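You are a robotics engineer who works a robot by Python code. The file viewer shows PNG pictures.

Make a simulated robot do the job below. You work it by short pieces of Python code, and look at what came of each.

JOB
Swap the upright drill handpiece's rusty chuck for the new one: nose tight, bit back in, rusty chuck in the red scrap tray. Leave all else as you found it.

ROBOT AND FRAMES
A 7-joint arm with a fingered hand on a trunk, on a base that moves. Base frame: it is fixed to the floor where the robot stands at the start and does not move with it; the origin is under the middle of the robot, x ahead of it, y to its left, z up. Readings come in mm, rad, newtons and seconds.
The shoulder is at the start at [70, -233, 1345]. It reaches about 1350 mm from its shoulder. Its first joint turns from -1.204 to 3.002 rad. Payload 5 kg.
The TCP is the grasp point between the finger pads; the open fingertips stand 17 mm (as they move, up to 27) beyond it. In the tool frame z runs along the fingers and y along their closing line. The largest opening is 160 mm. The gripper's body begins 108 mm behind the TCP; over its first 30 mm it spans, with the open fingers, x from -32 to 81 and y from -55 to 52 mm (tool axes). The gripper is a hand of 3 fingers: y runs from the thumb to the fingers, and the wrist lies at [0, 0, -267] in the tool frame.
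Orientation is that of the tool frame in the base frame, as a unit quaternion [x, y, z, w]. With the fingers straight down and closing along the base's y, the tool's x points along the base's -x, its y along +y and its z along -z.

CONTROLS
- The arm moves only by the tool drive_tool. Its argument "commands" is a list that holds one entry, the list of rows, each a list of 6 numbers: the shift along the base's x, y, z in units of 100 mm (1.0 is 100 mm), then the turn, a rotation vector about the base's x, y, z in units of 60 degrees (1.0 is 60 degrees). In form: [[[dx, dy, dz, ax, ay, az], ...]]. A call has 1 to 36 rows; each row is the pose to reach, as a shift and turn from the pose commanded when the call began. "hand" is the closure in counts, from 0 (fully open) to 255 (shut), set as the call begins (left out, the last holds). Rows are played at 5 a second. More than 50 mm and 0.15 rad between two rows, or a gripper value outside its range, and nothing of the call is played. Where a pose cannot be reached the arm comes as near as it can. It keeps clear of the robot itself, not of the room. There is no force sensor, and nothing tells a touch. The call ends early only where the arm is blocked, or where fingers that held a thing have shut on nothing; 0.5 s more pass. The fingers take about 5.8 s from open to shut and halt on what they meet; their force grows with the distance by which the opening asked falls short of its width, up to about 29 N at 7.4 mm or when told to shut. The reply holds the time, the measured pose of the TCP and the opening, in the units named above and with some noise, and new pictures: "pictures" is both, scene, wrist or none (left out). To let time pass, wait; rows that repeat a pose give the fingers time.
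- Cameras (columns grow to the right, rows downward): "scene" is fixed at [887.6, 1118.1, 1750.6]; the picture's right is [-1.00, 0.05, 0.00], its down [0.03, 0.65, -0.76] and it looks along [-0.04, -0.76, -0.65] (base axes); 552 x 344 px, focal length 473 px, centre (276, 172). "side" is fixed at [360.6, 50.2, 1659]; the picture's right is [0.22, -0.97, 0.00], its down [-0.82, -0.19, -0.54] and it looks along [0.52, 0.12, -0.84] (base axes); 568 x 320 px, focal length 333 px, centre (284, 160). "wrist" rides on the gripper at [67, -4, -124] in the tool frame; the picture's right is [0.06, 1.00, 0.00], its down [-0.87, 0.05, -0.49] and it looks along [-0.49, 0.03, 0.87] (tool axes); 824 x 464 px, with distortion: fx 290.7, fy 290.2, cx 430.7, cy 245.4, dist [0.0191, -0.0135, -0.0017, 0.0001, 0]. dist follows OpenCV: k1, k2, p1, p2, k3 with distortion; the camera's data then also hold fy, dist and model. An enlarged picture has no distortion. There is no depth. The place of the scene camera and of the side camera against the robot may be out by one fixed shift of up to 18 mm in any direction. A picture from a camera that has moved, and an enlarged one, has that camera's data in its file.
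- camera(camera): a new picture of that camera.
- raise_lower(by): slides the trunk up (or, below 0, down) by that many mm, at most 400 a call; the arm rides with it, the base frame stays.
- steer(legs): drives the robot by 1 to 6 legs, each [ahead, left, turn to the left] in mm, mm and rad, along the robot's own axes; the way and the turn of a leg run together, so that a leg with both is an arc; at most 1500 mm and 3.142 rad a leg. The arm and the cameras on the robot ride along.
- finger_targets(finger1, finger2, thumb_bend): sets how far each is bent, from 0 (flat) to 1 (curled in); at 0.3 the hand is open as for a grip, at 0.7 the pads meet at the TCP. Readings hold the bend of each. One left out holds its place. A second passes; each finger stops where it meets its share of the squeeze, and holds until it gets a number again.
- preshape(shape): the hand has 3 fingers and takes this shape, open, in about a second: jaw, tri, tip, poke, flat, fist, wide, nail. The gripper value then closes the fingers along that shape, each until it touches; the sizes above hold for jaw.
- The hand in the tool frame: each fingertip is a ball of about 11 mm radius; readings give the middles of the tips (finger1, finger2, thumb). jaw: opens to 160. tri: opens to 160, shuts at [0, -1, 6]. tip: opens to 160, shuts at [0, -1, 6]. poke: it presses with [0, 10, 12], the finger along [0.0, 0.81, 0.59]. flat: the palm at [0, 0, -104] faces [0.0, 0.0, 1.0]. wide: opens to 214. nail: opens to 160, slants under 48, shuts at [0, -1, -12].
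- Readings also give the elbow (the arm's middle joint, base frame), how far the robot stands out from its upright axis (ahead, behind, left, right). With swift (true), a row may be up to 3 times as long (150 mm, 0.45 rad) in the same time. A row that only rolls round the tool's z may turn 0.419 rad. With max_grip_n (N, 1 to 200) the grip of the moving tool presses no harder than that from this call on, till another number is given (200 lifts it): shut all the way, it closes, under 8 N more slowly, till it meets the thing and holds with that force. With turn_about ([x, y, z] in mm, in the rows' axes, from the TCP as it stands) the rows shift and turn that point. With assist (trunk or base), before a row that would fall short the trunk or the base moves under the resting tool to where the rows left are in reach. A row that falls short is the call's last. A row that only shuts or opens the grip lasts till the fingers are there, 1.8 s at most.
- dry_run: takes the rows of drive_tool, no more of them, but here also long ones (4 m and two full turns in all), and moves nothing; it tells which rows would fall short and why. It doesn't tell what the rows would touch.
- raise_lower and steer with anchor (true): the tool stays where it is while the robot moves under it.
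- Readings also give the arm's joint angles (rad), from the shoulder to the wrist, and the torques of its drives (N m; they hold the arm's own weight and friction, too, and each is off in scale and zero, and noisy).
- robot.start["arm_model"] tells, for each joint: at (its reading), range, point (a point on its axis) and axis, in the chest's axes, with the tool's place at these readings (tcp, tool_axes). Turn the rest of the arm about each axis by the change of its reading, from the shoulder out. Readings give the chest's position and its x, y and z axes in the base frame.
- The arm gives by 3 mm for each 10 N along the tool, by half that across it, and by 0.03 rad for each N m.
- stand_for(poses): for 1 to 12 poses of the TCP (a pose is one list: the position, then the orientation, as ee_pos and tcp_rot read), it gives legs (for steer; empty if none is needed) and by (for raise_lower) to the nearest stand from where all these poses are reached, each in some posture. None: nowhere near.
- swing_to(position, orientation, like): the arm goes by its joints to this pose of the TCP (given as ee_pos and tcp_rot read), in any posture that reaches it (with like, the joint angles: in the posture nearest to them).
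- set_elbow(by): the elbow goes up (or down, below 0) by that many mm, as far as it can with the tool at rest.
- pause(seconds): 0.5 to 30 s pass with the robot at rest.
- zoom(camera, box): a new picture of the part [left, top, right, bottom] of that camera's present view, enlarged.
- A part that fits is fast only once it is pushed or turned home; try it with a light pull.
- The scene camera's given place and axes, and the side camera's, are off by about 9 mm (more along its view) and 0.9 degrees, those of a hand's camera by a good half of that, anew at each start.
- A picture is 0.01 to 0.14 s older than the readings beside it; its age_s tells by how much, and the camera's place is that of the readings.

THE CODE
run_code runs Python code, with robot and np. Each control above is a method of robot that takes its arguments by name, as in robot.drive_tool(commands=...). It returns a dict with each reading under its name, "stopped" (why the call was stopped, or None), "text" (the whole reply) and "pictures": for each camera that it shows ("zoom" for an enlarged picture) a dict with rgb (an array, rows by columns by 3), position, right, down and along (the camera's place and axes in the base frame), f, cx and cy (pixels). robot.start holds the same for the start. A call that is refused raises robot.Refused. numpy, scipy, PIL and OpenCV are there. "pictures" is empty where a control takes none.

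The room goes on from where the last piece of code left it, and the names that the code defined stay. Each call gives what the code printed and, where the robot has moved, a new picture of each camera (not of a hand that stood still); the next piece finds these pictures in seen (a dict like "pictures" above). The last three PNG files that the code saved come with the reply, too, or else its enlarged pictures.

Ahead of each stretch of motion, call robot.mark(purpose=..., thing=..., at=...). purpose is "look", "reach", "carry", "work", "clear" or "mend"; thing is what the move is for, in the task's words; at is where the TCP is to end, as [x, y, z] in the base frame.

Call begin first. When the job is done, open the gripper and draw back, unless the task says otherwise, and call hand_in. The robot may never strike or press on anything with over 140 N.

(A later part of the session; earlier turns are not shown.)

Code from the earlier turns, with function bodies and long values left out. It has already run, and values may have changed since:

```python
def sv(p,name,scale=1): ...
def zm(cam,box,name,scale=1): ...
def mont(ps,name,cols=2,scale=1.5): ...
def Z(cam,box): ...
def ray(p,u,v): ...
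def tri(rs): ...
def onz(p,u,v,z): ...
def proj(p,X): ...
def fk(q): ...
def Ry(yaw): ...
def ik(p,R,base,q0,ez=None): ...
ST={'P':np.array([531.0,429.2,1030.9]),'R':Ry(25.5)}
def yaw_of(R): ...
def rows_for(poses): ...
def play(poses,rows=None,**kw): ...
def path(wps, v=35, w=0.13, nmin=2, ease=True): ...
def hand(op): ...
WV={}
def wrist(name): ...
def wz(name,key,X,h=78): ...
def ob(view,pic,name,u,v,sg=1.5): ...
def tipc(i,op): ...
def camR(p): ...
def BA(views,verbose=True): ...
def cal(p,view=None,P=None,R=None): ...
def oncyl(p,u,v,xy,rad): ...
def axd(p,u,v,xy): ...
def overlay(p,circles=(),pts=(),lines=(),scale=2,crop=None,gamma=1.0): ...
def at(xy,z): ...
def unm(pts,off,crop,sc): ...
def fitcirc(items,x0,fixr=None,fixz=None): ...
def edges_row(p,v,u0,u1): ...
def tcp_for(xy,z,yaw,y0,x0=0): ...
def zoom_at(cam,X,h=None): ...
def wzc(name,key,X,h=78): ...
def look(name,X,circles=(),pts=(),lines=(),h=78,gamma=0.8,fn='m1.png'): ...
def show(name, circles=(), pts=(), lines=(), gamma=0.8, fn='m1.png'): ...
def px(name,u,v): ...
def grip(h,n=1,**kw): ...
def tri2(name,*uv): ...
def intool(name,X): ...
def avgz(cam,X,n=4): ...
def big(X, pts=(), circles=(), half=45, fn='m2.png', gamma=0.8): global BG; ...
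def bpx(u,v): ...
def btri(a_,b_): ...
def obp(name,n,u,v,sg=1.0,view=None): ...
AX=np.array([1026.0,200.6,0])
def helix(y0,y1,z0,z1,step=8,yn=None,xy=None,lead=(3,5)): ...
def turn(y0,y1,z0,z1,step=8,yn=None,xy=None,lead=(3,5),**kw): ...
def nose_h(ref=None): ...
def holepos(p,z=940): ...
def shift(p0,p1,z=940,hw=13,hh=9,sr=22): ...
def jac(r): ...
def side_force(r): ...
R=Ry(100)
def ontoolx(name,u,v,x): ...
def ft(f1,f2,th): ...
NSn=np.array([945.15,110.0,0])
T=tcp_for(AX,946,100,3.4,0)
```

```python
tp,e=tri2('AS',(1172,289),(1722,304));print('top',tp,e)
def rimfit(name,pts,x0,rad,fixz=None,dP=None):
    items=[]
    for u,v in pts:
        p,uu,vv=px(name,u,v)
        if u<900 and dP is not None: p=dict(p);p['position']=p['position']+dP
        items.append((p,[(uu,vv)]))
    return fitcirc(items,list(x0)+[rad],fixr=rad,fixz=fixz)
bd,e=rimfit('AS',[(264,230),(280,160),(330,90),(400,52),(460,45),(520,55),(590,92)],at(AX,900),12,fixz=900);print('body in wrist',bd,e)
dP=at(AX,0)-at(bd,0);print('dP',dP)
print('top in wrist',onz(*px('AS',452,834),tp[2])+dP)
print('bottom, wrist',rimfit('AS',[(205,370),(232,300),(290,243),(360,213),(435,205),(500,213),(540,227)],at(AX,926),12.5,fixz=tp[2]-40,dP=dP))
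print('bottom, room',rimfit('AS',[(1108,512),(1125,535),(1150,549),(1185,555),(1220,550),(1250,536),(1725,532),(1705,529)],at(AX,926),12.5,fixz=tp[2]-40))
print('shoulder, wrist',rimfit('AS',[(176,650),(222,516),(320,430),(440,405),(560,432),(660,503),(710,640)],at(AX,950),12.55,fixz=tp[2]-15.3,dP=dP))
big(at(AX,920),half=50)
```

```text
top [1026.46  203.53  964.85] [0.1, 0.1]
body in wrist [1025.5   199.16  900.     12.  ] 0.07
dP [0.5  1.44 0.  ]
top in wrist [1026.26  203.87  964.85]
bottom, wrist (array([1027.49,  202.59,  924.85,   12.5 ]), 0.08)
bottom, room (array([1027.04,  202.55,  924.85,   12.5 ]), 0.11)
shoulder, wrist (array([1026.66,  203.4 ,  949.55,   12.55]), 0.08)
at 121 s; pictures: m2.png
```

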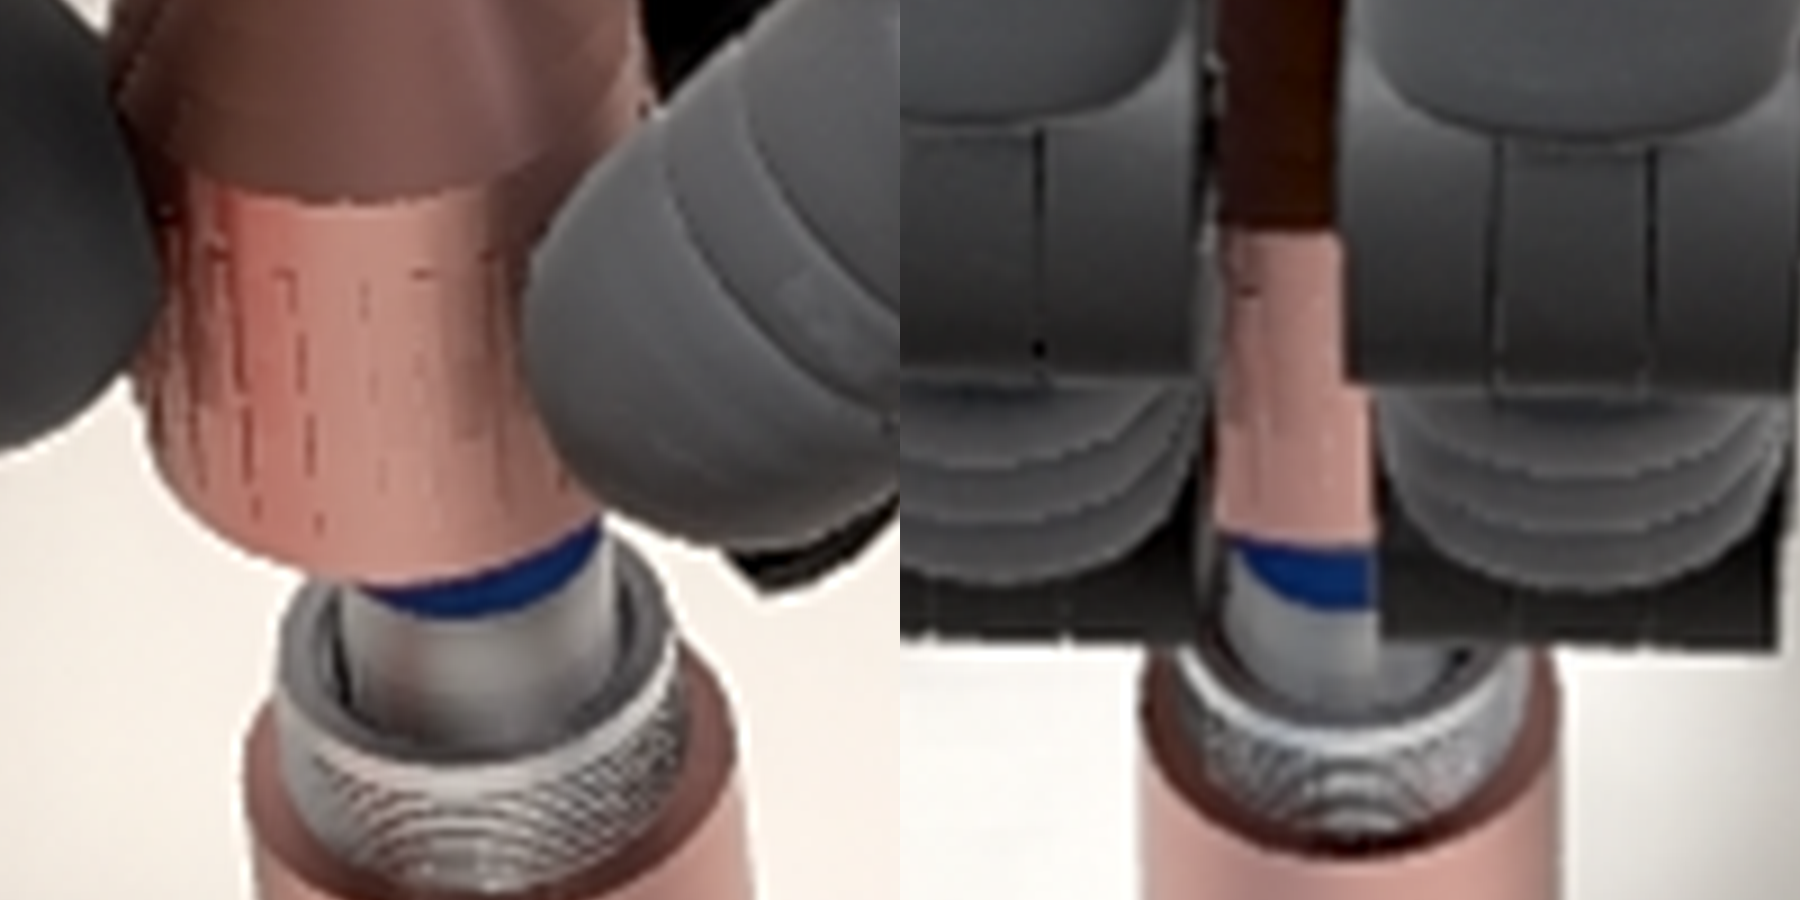

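```python
P=ST['P'][:2]+[-1.1,-1.9]
r=play([(at(P,z),R) for z in (943,937,931)])
_=look('AT',at(AX,920),circles=[(at(AX,950),6.5),(at(AX,910),12.5),(at(AX,900),12)],h=90)
```

```text
t 121.6 stop None cmd [1028.25  199.29  931.  ] err [-0.25  1.11  0.6 ] rot err [ 0.07  0.09 -0.02] w 14.2
   q [1.702, 0.639, -2.072, 1.649, -1.141, 0.07, -0.304] tq [55.62, -4.27, 15.23, -1.31, 0.11, -0.33, -0.03] tips [[14.8, 16.9, 5.7], [-14.9, 18.0, 5.8], [0.3, -19.7, 4.5]] chest [203.5, 82.3, 1426.8]
at 122 s; pictures: scene, wrist, side, m1.png
```

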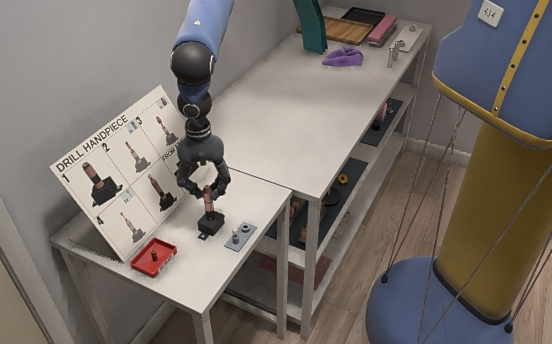

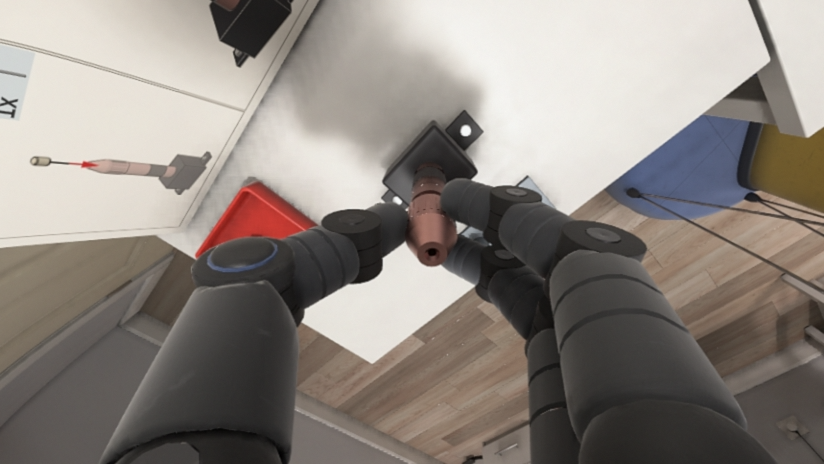

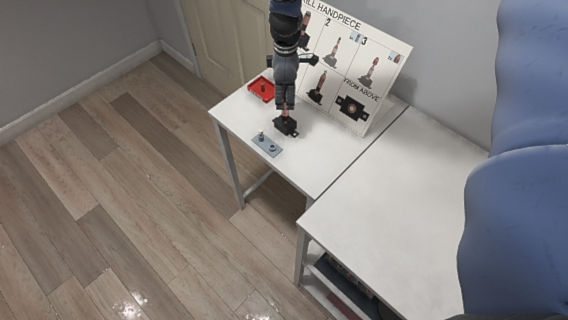

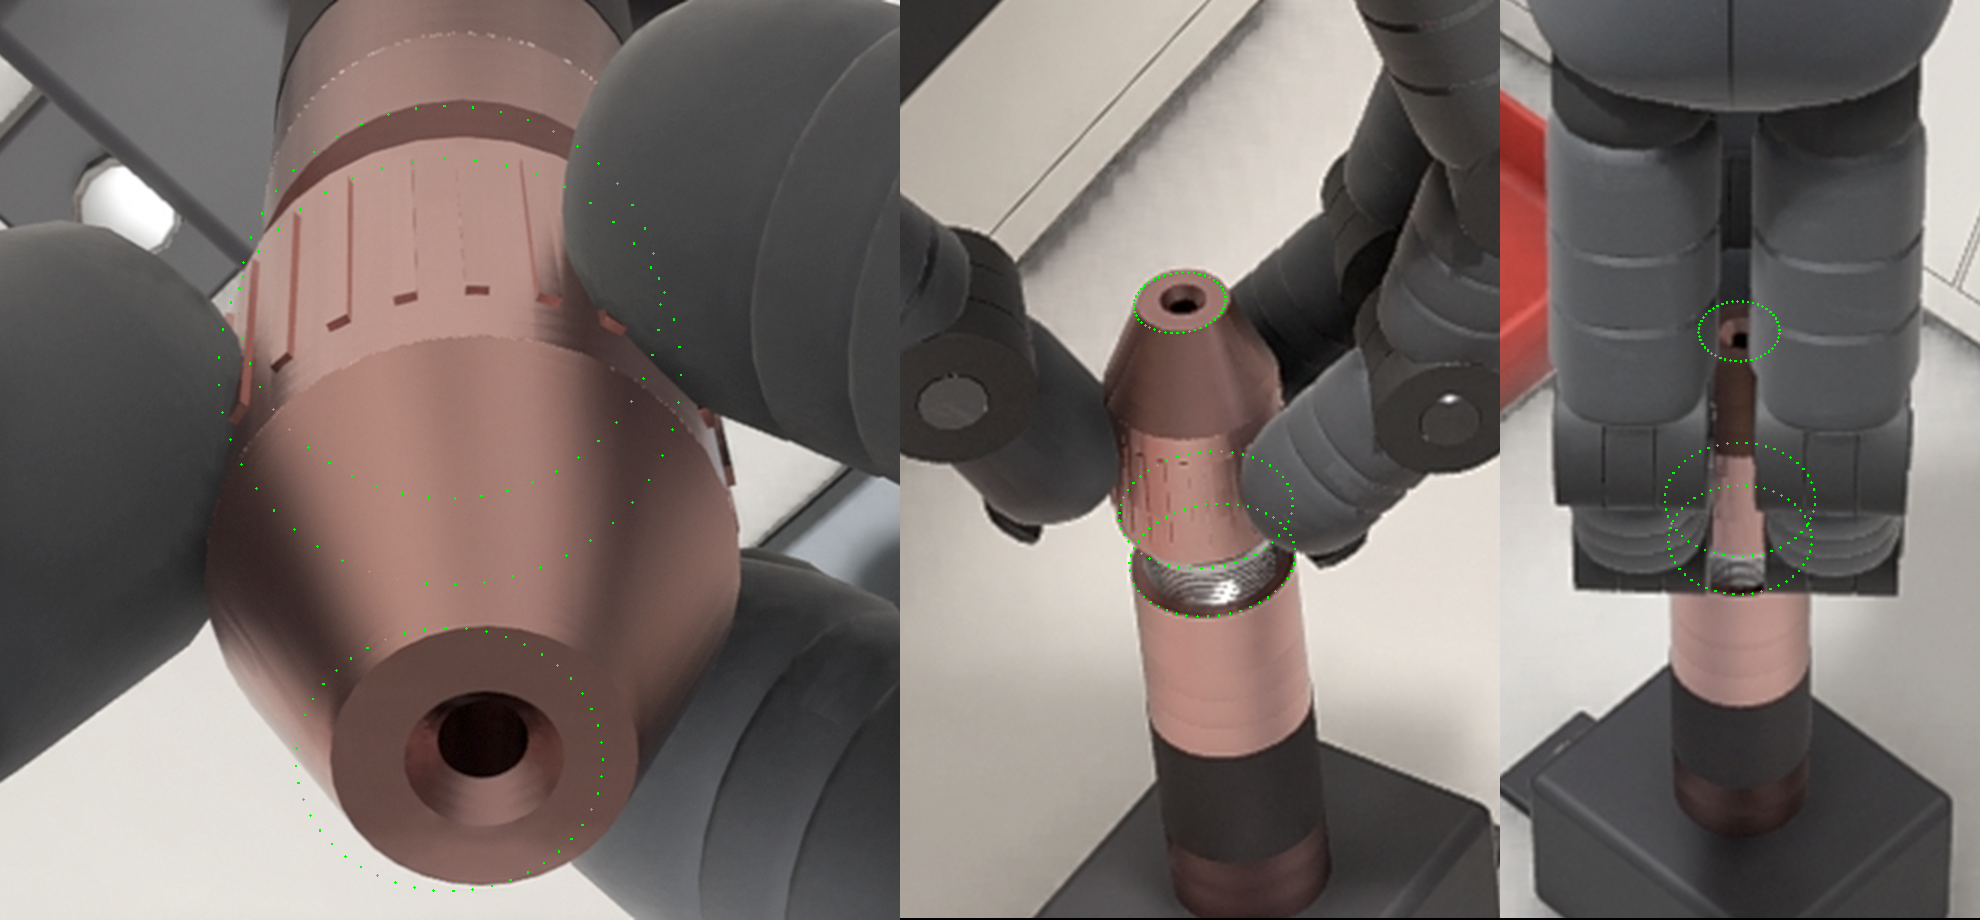

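```python
print(tri2('AT',(1183,299),(1738,333)))
P=ST['P'][:2]+[-0.1,0.4]
r=play([(at(P,z),R) for z in (928.5,926,923.5,922)]);print(side_force(r))
_=look('AU',at(AX,918),circles=[(at(AX,943),6.5),(at(AX,900),12)])
print(shift(WV['O']['scene'],WV['AU']['scene']))
```

```text
(array([1025.38,  200.55,  950.44]), [0.18, 0.18])
t 122.9 stop None cmd [1028.15  199.69  922.  ] err [0.05 0.81 1.8 ] rot err [ 0.07  0.09 -0.02] w 13.6
   q [1.691, 0.637, -2.072, 1.642, -1.134, 0.063, -0.307] tq [52.09, -4.0, 13.49, -0.67, -0.63, -0.07, 0.12] tips [[14.7, 15.8, 5.8], [-14.9, 18.0, 5.8], [0.3, -19.7, 4.5]] chest [203.2, 82.2, 1426.4]
[-0.33 -2.17]
rise 3.09 mm, lateral 0.06 px, score 0.98
at 123 s; pictures: scene, wrist, side, m1.png
```

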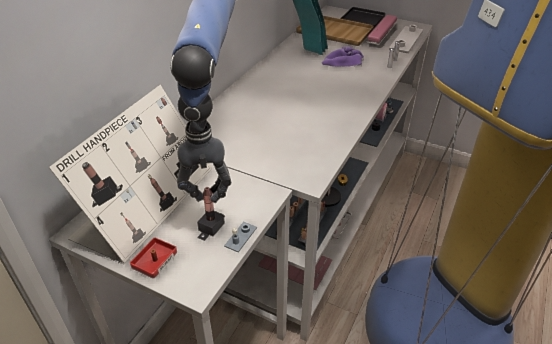

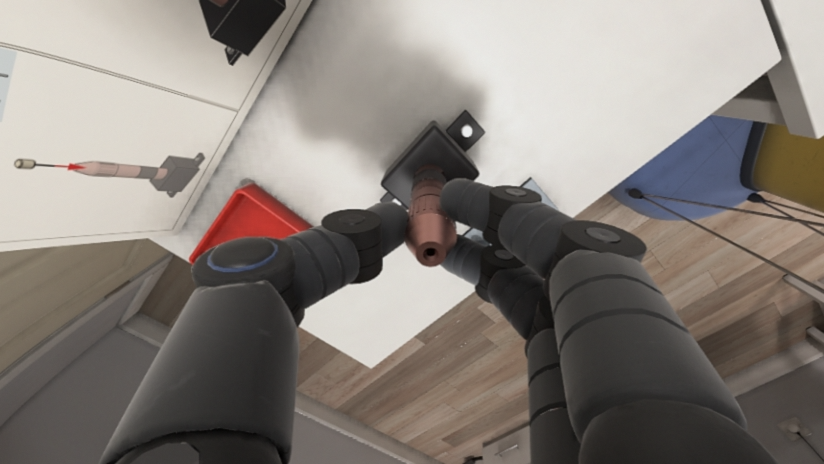

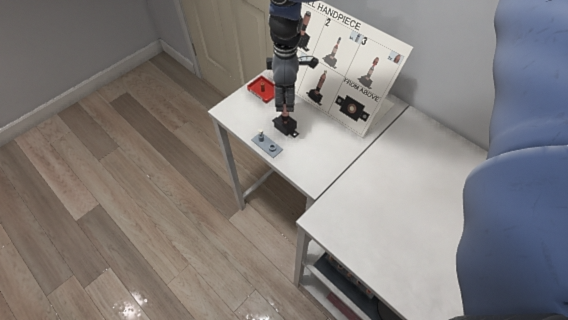

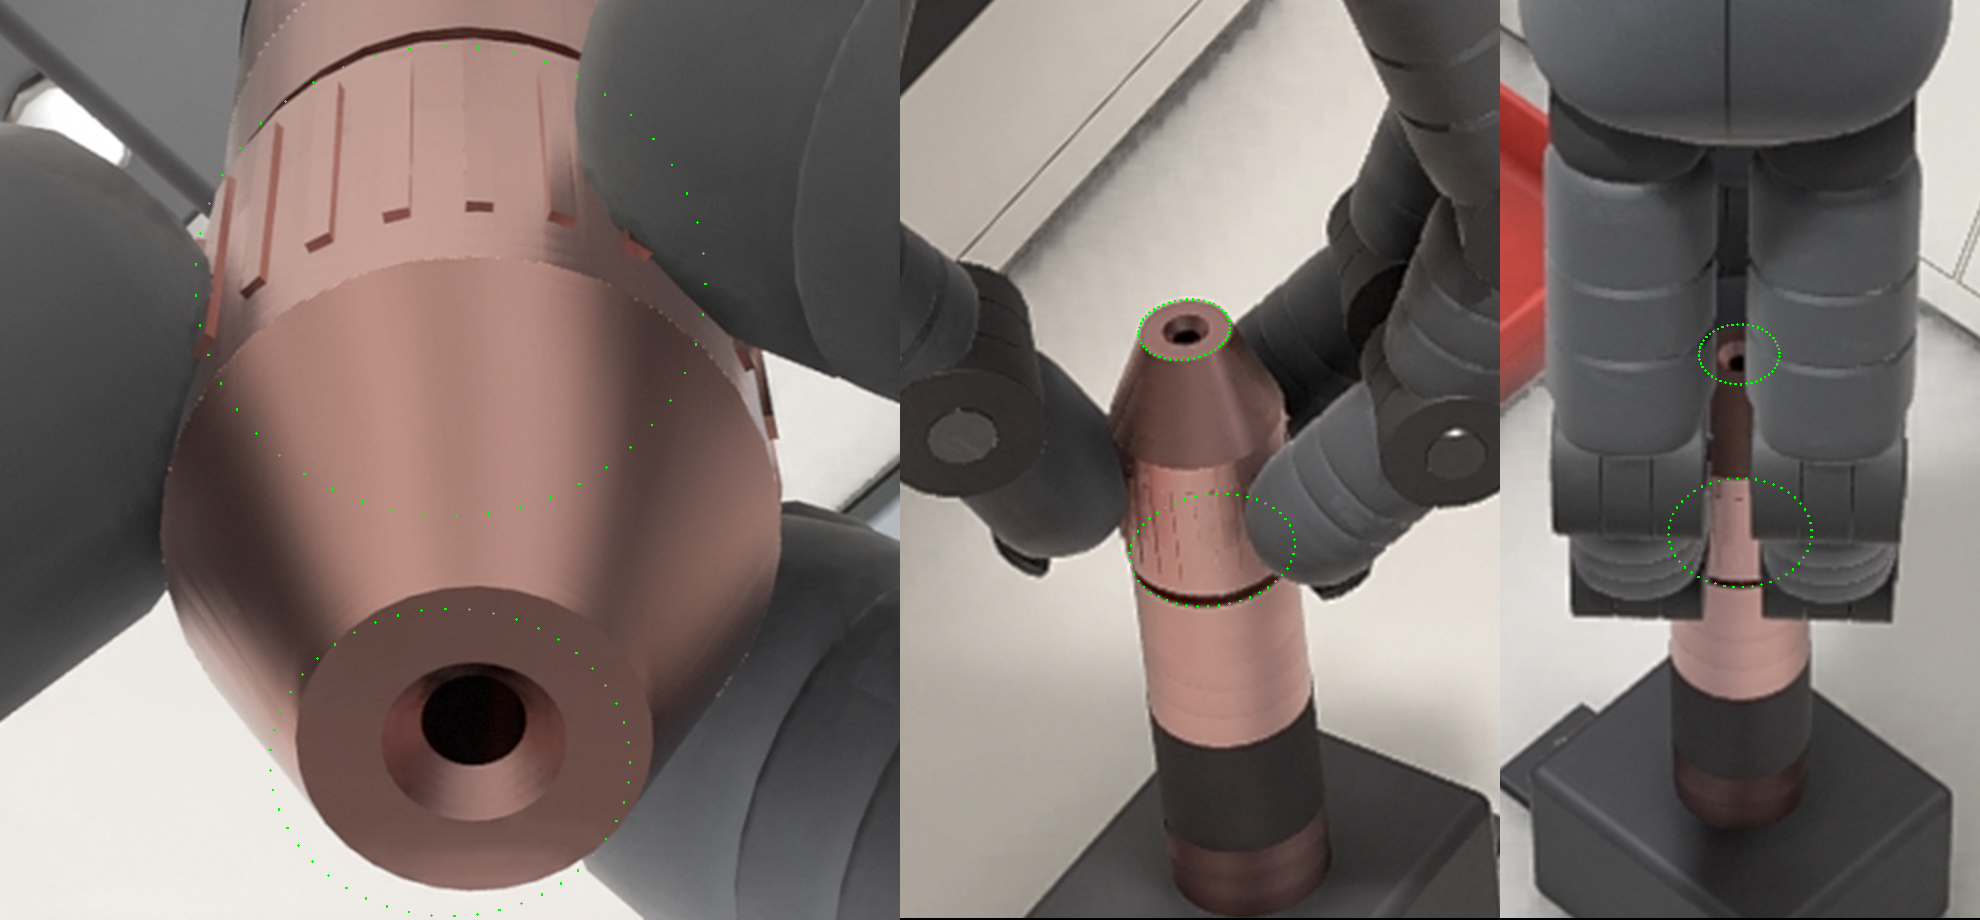

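```python
robot.mark(purpose='work',thing='nose',at=[1022.5,199.7,921.6])
AXc=np.array([1025.4,199.9,0])
r=turn(100,-85,922,921.7,step=16,xy=AXc,yn=3.0,lead=(5,10));print(side_force(r))
_=look('AV',at(AX,918),circles=[(at(AX,940),6.5),(at(AX,900),12)])
print(shift(WV['O']['scene'],WV['AV']['scene']))
```

```text
t 125.9 stop None cmd [1022.41  199.64  921.7 ] err [-0.41  1.96  1.4 ] rot err [ 0.39  0.26 -0.46] w 14.5
   q [1.538, 0.688, -1.822, 1.634, -1.295, -0.044, 2.878] tq [53.02, -0.02, 14.08, 0.01, -1.44, -0.32, -0.13] tips [[16.3, 17.3, 6.3], [-15.5, 17.0, 6.2], [0.6, -17.9, 5.5]] chest [203.6, 82.2, 1427.9]
[ 0.07 -4.53]
rise 2.51 mm, lateral 0.06 px, score 0.99
at 126 s; pictures: scene, wrist, side, m1.png
```

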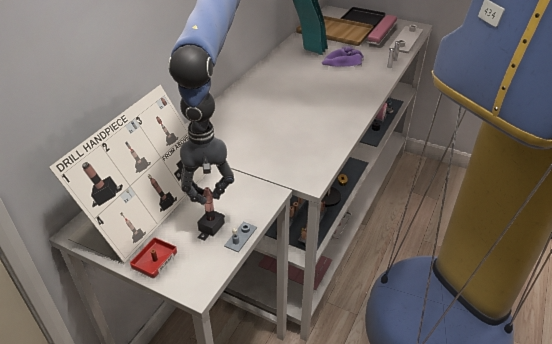

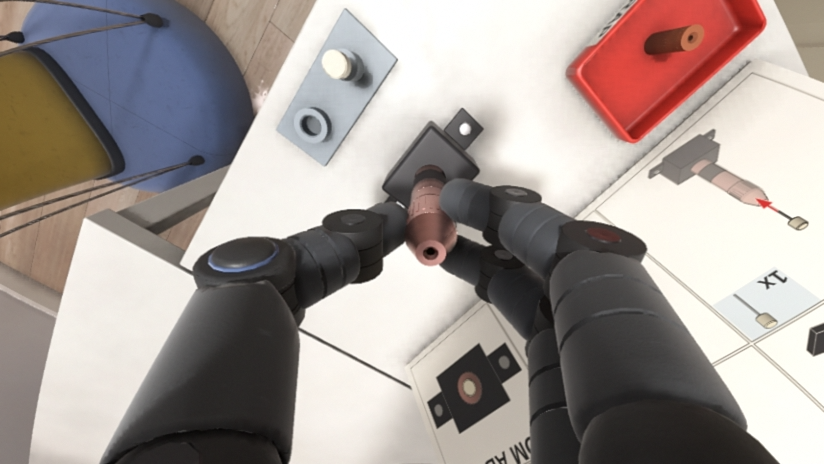

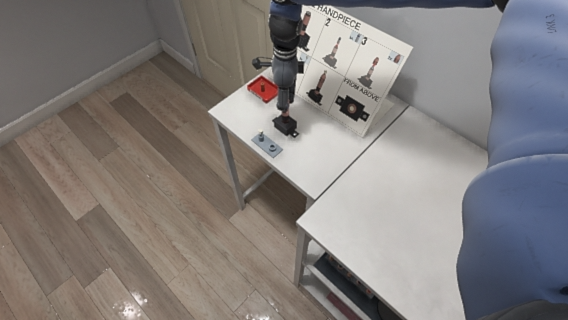

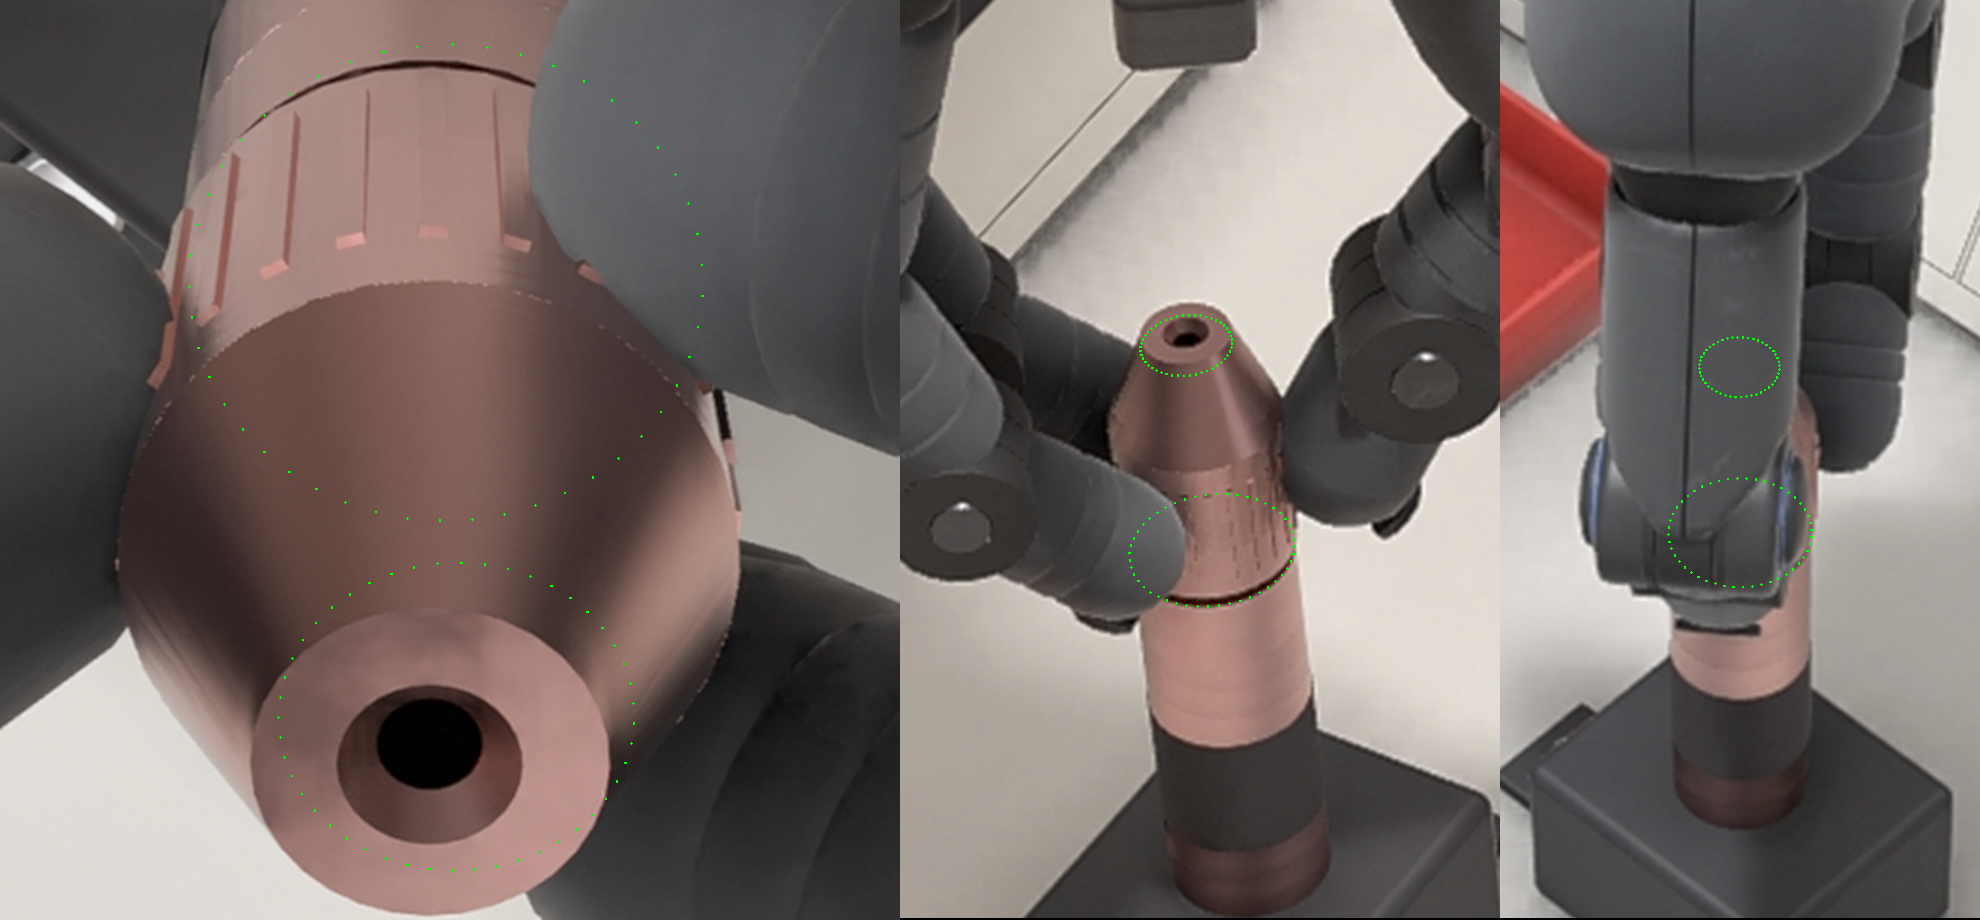

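```python
AXc=np.array([1025.7,200.3,0])
for k,(z0,z1) in enumerate([(922.3,921.3),(921.4,920.4)]):
    r=grip(hand(30))
    r=turn(-85,255,ST['P'][2],z0,step=23,yn=3.4,xy=AXc,lead=(10,))
    r=grip(255,max_grip_n=20)
    r=turn(255,-85,z0,z1,step=20,xy=AXc,yn=3.4,lead=(8,));print(side_force(r))
    nm='AW%d'%k;_=look(nm,at(AX,918),circles=[(at(AX,940),6.5),(at(AX,900),12)])
    print(shift(WV['O']['scene'],WV[nm]['scene']))
    if r['stopped'] or abs(r['joint torques'][6])>0.5: break
```

```text
t 127.0 stop None cmd [1022.41  199.64  921.7 ] err [-0.11 -0.44  0.8 ] rot err [ 0.15  0.17 -0.22] w 29.9
   q [1.538, 0.688, -1.824, 1.634, -1.297, -0.044, 2.873] tq [55.1, -2.83, 15.57, 0.14, 0.28, 0.03, 0.12] tips [[14.6, 26.0, 6.2], [-14.8, 25.2, 5.8], [0.4, -26.7, 5.9]] chest [203.8, 81.8, 1427.9]
t 130.8 stop None cmd [1022.42  201.18  922.3 ] err [ 0.58 -0.58 -0.3 ] rot err [ 0.07 -0.09  0.21] w 29.7
   q [1.916, 0.475, -2.505, 1.695, -0.775, 0.213, -2.847] tq [56.76, -7.83, 12.29, -4.2, 0.16, -0.03, 0.09] tips [[14.6, 26.0, 6.2], [-14.8, 25.2, 5.8], [0.4, -26.7, 5.9]] chest [205.5, 82.6, 1428.8]
t 132.3 stop None cmd [1022.42  201.18  922.3 ] err [ 0.88  0.52 -0.5 ] rot err [ 0.09  0.07 -0.27] w 13.0
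   q [1.916, 0.473, -2.505, 1.696, -0.775, 0.213, -2.84] tq [57.9, -5.49, 12.38, -5.47, -0.28, -0.95, 0.05] tips [[15.5, 16.2, 5.6], [-15.8, 16.2, 5.8], [0.0, -17.8, 4.6]] chest [206.2, 83.0, 1428.9]
t 136.6 stop None cmd [1022.31  200.    921.3 ] err [-1.21  0.2  -0.1 ] rot err [ 0.15  0.17 -0.22] w 13.3
   q [1.501, 0.689, -1.773, 1.625, -1.326, -0.07, 2.866] tq [56.34, 0.87, 15.91, -0.14, -0.6, -1.51, 0.14] tips [[15.5, 16.2, 5.6], [-15.5, 16.6, 5.8], [-1.1, -17.8, 3.9]] chest [205.5, 82.9, 1430.4]
[ 4.85 -3.1 ]
rise 1.58 mm, lateral 0.10 px, score 0.99
t 137.8 stop None cmd [1022.31  200.    921.3 ] err [ 0.79 -0.9  -0.2 ] rot err [ 0.07  0.25 -0.13] w 29.7
   q [1.503, 0.689, -1.775, 1.623, -1.326, -0.068, 2.861] tq [55.68, -2.64, 16.05, 0.67, 0.09, 0.07, 0.1] tips [[14.4, 26.5, 5.9], [-15.5, 24.9, 6.3], [-0.4, -27.0, 4.8]] chest [205.1, 82.4, 1430.1]
t 141.7 stop None cmd [1022.42  201.18  921.4 ] err [-0.42  0.62  0.8 ] rot err [ 0.16 -0.02 -0.11] w 29.8
   q [1.915, 0.473, -2.503, 1.696, -0.777, 0.209, -2.841] tq [56.91, -6.42, 13.61, -5.0, 0.18, -0.07, -0.06] tips [[14.4, 26.5, 5.9], [-15.5, 24.9, 6.3], [-0.4, -27.0, 4.8]] chest [205.1, 81.9, 1427.4]
t 143.0 stop None cmd [1022.42  201.18  921.4 ] err [-0.92  0.42 -1.3 ] rot err [ 0.25  0.05 -0.11] w 14.5
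   q [1.913, 0.475, -2.503, 1.696, -0.775, 0.209, -2.841] tq [58.73, -5.77, 11.81, -5.59, -0.02, -0.59, 0.1] tips [[15.2, 17.1, 6.2], [-15.4, 17.3, 4.5], [0.4, -16.7, 4.4]] chest [204.8, 82.3, 1427.4]
t 147.2 stop None cmd [1022.31  200.    920.4 ] err [-1.31  0.2  -0.6 ] rot err [-0.09  0.24 -0.06] w 14.8
   q [1.499, 0.688, -1.772, 1.623, -1.33, -0.07, 2.861] tq [57.98, -0.7, 17.48, -1.85, 1.37, -1.38, 0.12] tips [[15.2, 17.1, 6.2], [-14.5, 17.0, 6.0], [0.4, -16.7, 4.4]] chest [202.9, 82.1, 1427.6]
[5.43 2.35]
rise 0.57 mm, lateral 0.00 px, score 0.99
at 147 s; pictures: scene, wrist, side, m1.png
```

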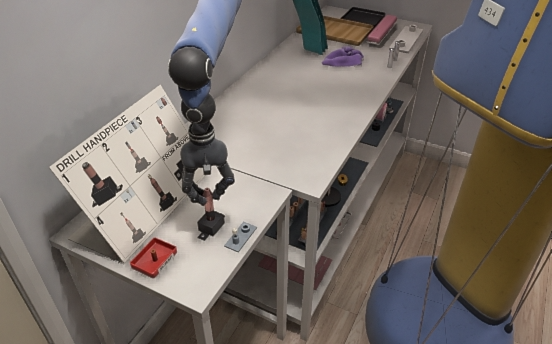

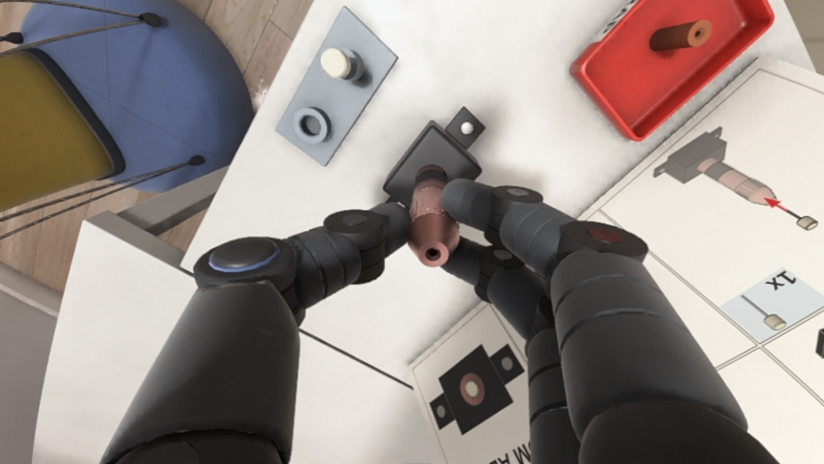

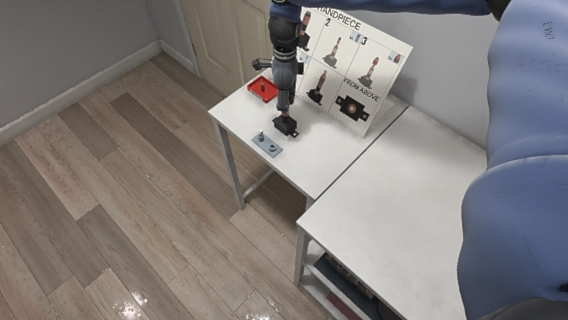

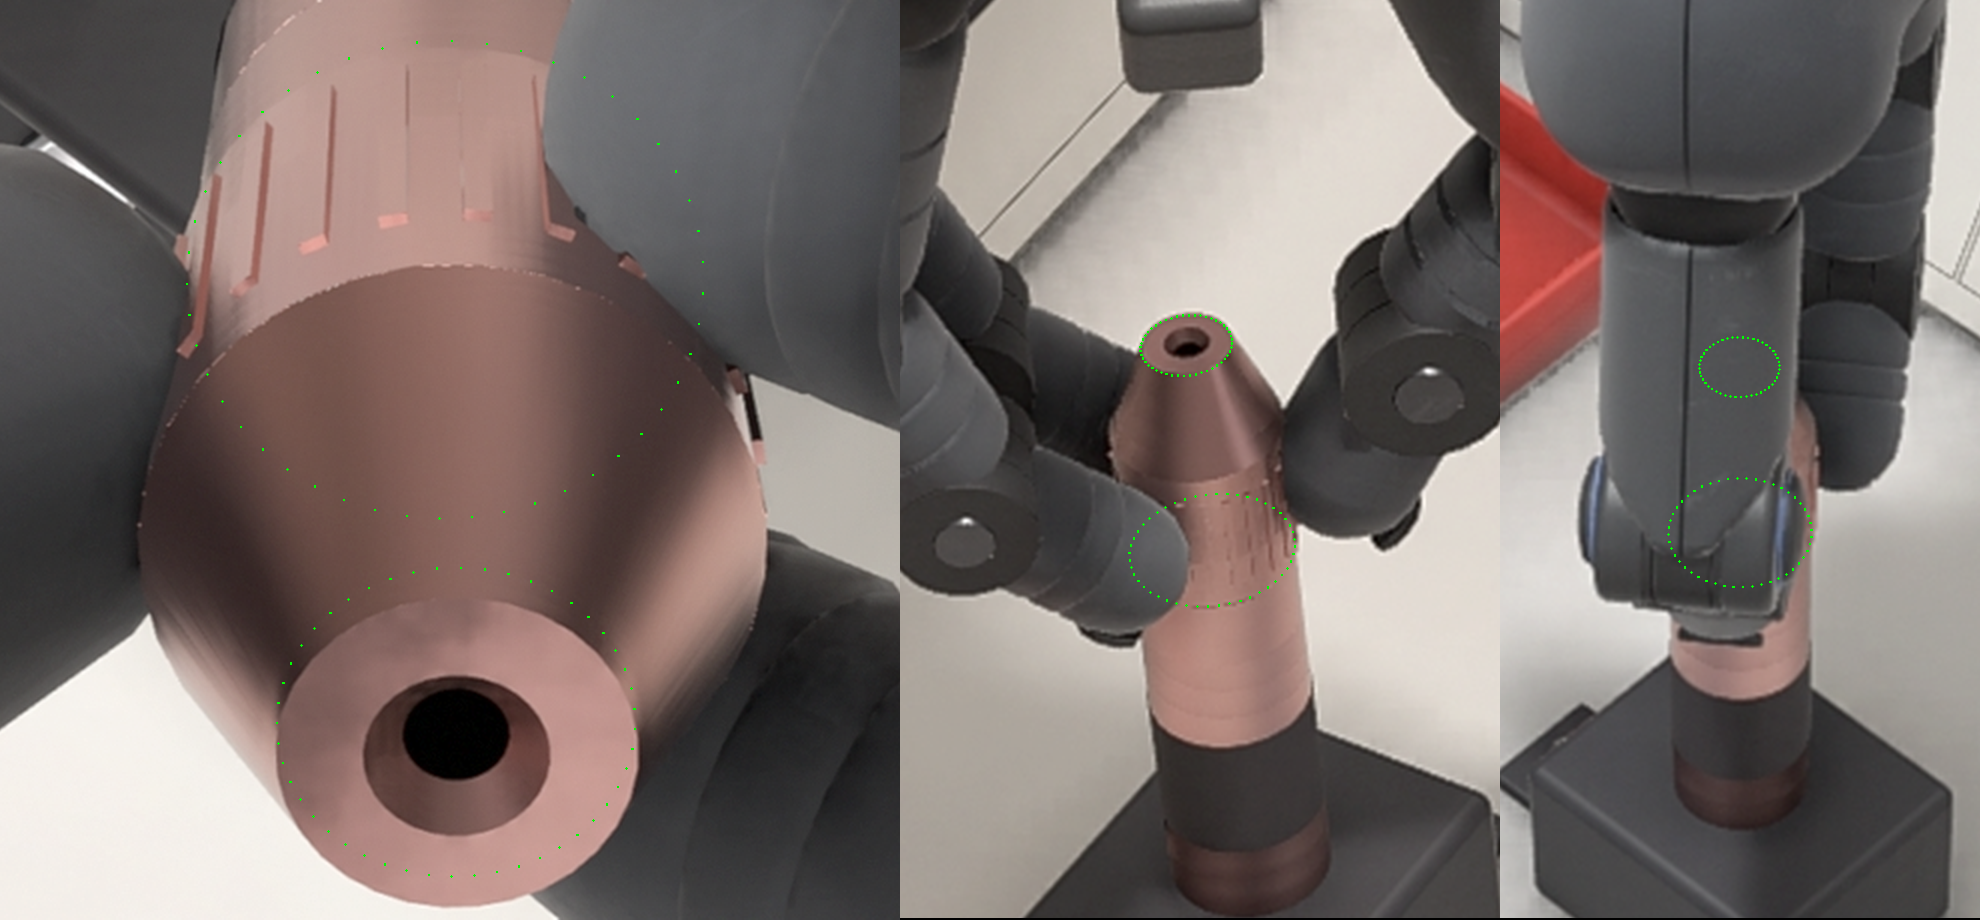

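```python
AXc=np.array([1025.2,200.3,0])
r=grip(hand(30))
r=turn(-85,255,ST['P'][2],920.3,step=23,yn=3.5,xy=AXc,lead=(10,))
r=grip(255,max_grip_n=200)
_=look('AX0',at(AX,918),fn='m0.png')
r=turn(255,60,920.3,919.6,step=18,xy=AXc,yn=3.7,lead=(8,));print(side_force(r))
_=look('AX1',at(AX,918))
print(shift(WV['O']['scene'],WV['AX1']['scene']))
```

```text
t 148.3 stop None cmd [1022.31  200.    920.4 ] err [-0.21  0.3   0.5 ] rot err [-0.01  0.16  0.19] w 31.7
   q [1.501, 0.689, -1.772, 1.623, -1.33, -0.07, 2.855] tq [55.21, -2.19, 16.1, 0.89, 0.22, 0.07, 0.09] tips [[15.3, 25.0, 6.1], [-15.2, 25.6, 6.3], [-0.1, -26.8, 5.4]] chest [204.6, 82.0, 1428.4]
t 152.2 stop None cmd [1021.82  201.21  920.3 ] err [0.08 0.09 0.1 ] rot err [ 0.16 -0.02 -0.11] w 31.8
   q [1.916, 0.473, -2.506, 1.698, -0.771, 0.208, -2.838] tq [55.8, -6.5, 12.13, -4.0, 0.17, -0.18, 0.02] tips [[15.3, 25.0, 6.1], [-15.2, 25.6, 6.3], [-0.1, -26.8, 5.4]] chest [204.9, 82.2, 1428.4]
t 153.7 stop None cmd [1021.82  201.21  920.3 ] err [-0.22 -0.01 -0.4 ] rot err [ 0.14 -0.18 -0.27] w 16.9
   q [1.915, 0.473, -2.506, 1.698, -0.771, 0.206, -2.834] tq [57.31, -6.87, 11.96, -4.3, 0.39, -0.23, 0.1] tips [[14.6, 17.8, 6.3], [-14.6, 17.0, 4.6], [0.7, -16.9, 3.4]] chest [204.8, 82.7, 1429.5]
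t 156.5 stop None cmd [1028.4   198.45  919.6 ] err [-0.2   0.25  0.4 ] rot err [ 0.34  0.33 -0.35] w 15.4
   q [1.56, 0.681, -1.868, 1.621, -1.265, -0.024, 0.34] tq [54.55, -1.65, 14.56, 0.34, -1.76, 0.49, 0.18] tips [[14.5, 17.3, 5.6], [-15.3, 16.5, 5.1], [0.7, -16.9, 3.4]] chest [205.1, 82.1, 1428.3]
[-3.1  -4.82]
rise 0.07 mm, lateral 0.14 px, score 0.98
at 157 s; pictures: scene, wrist, side, m0.png, m1.png
```

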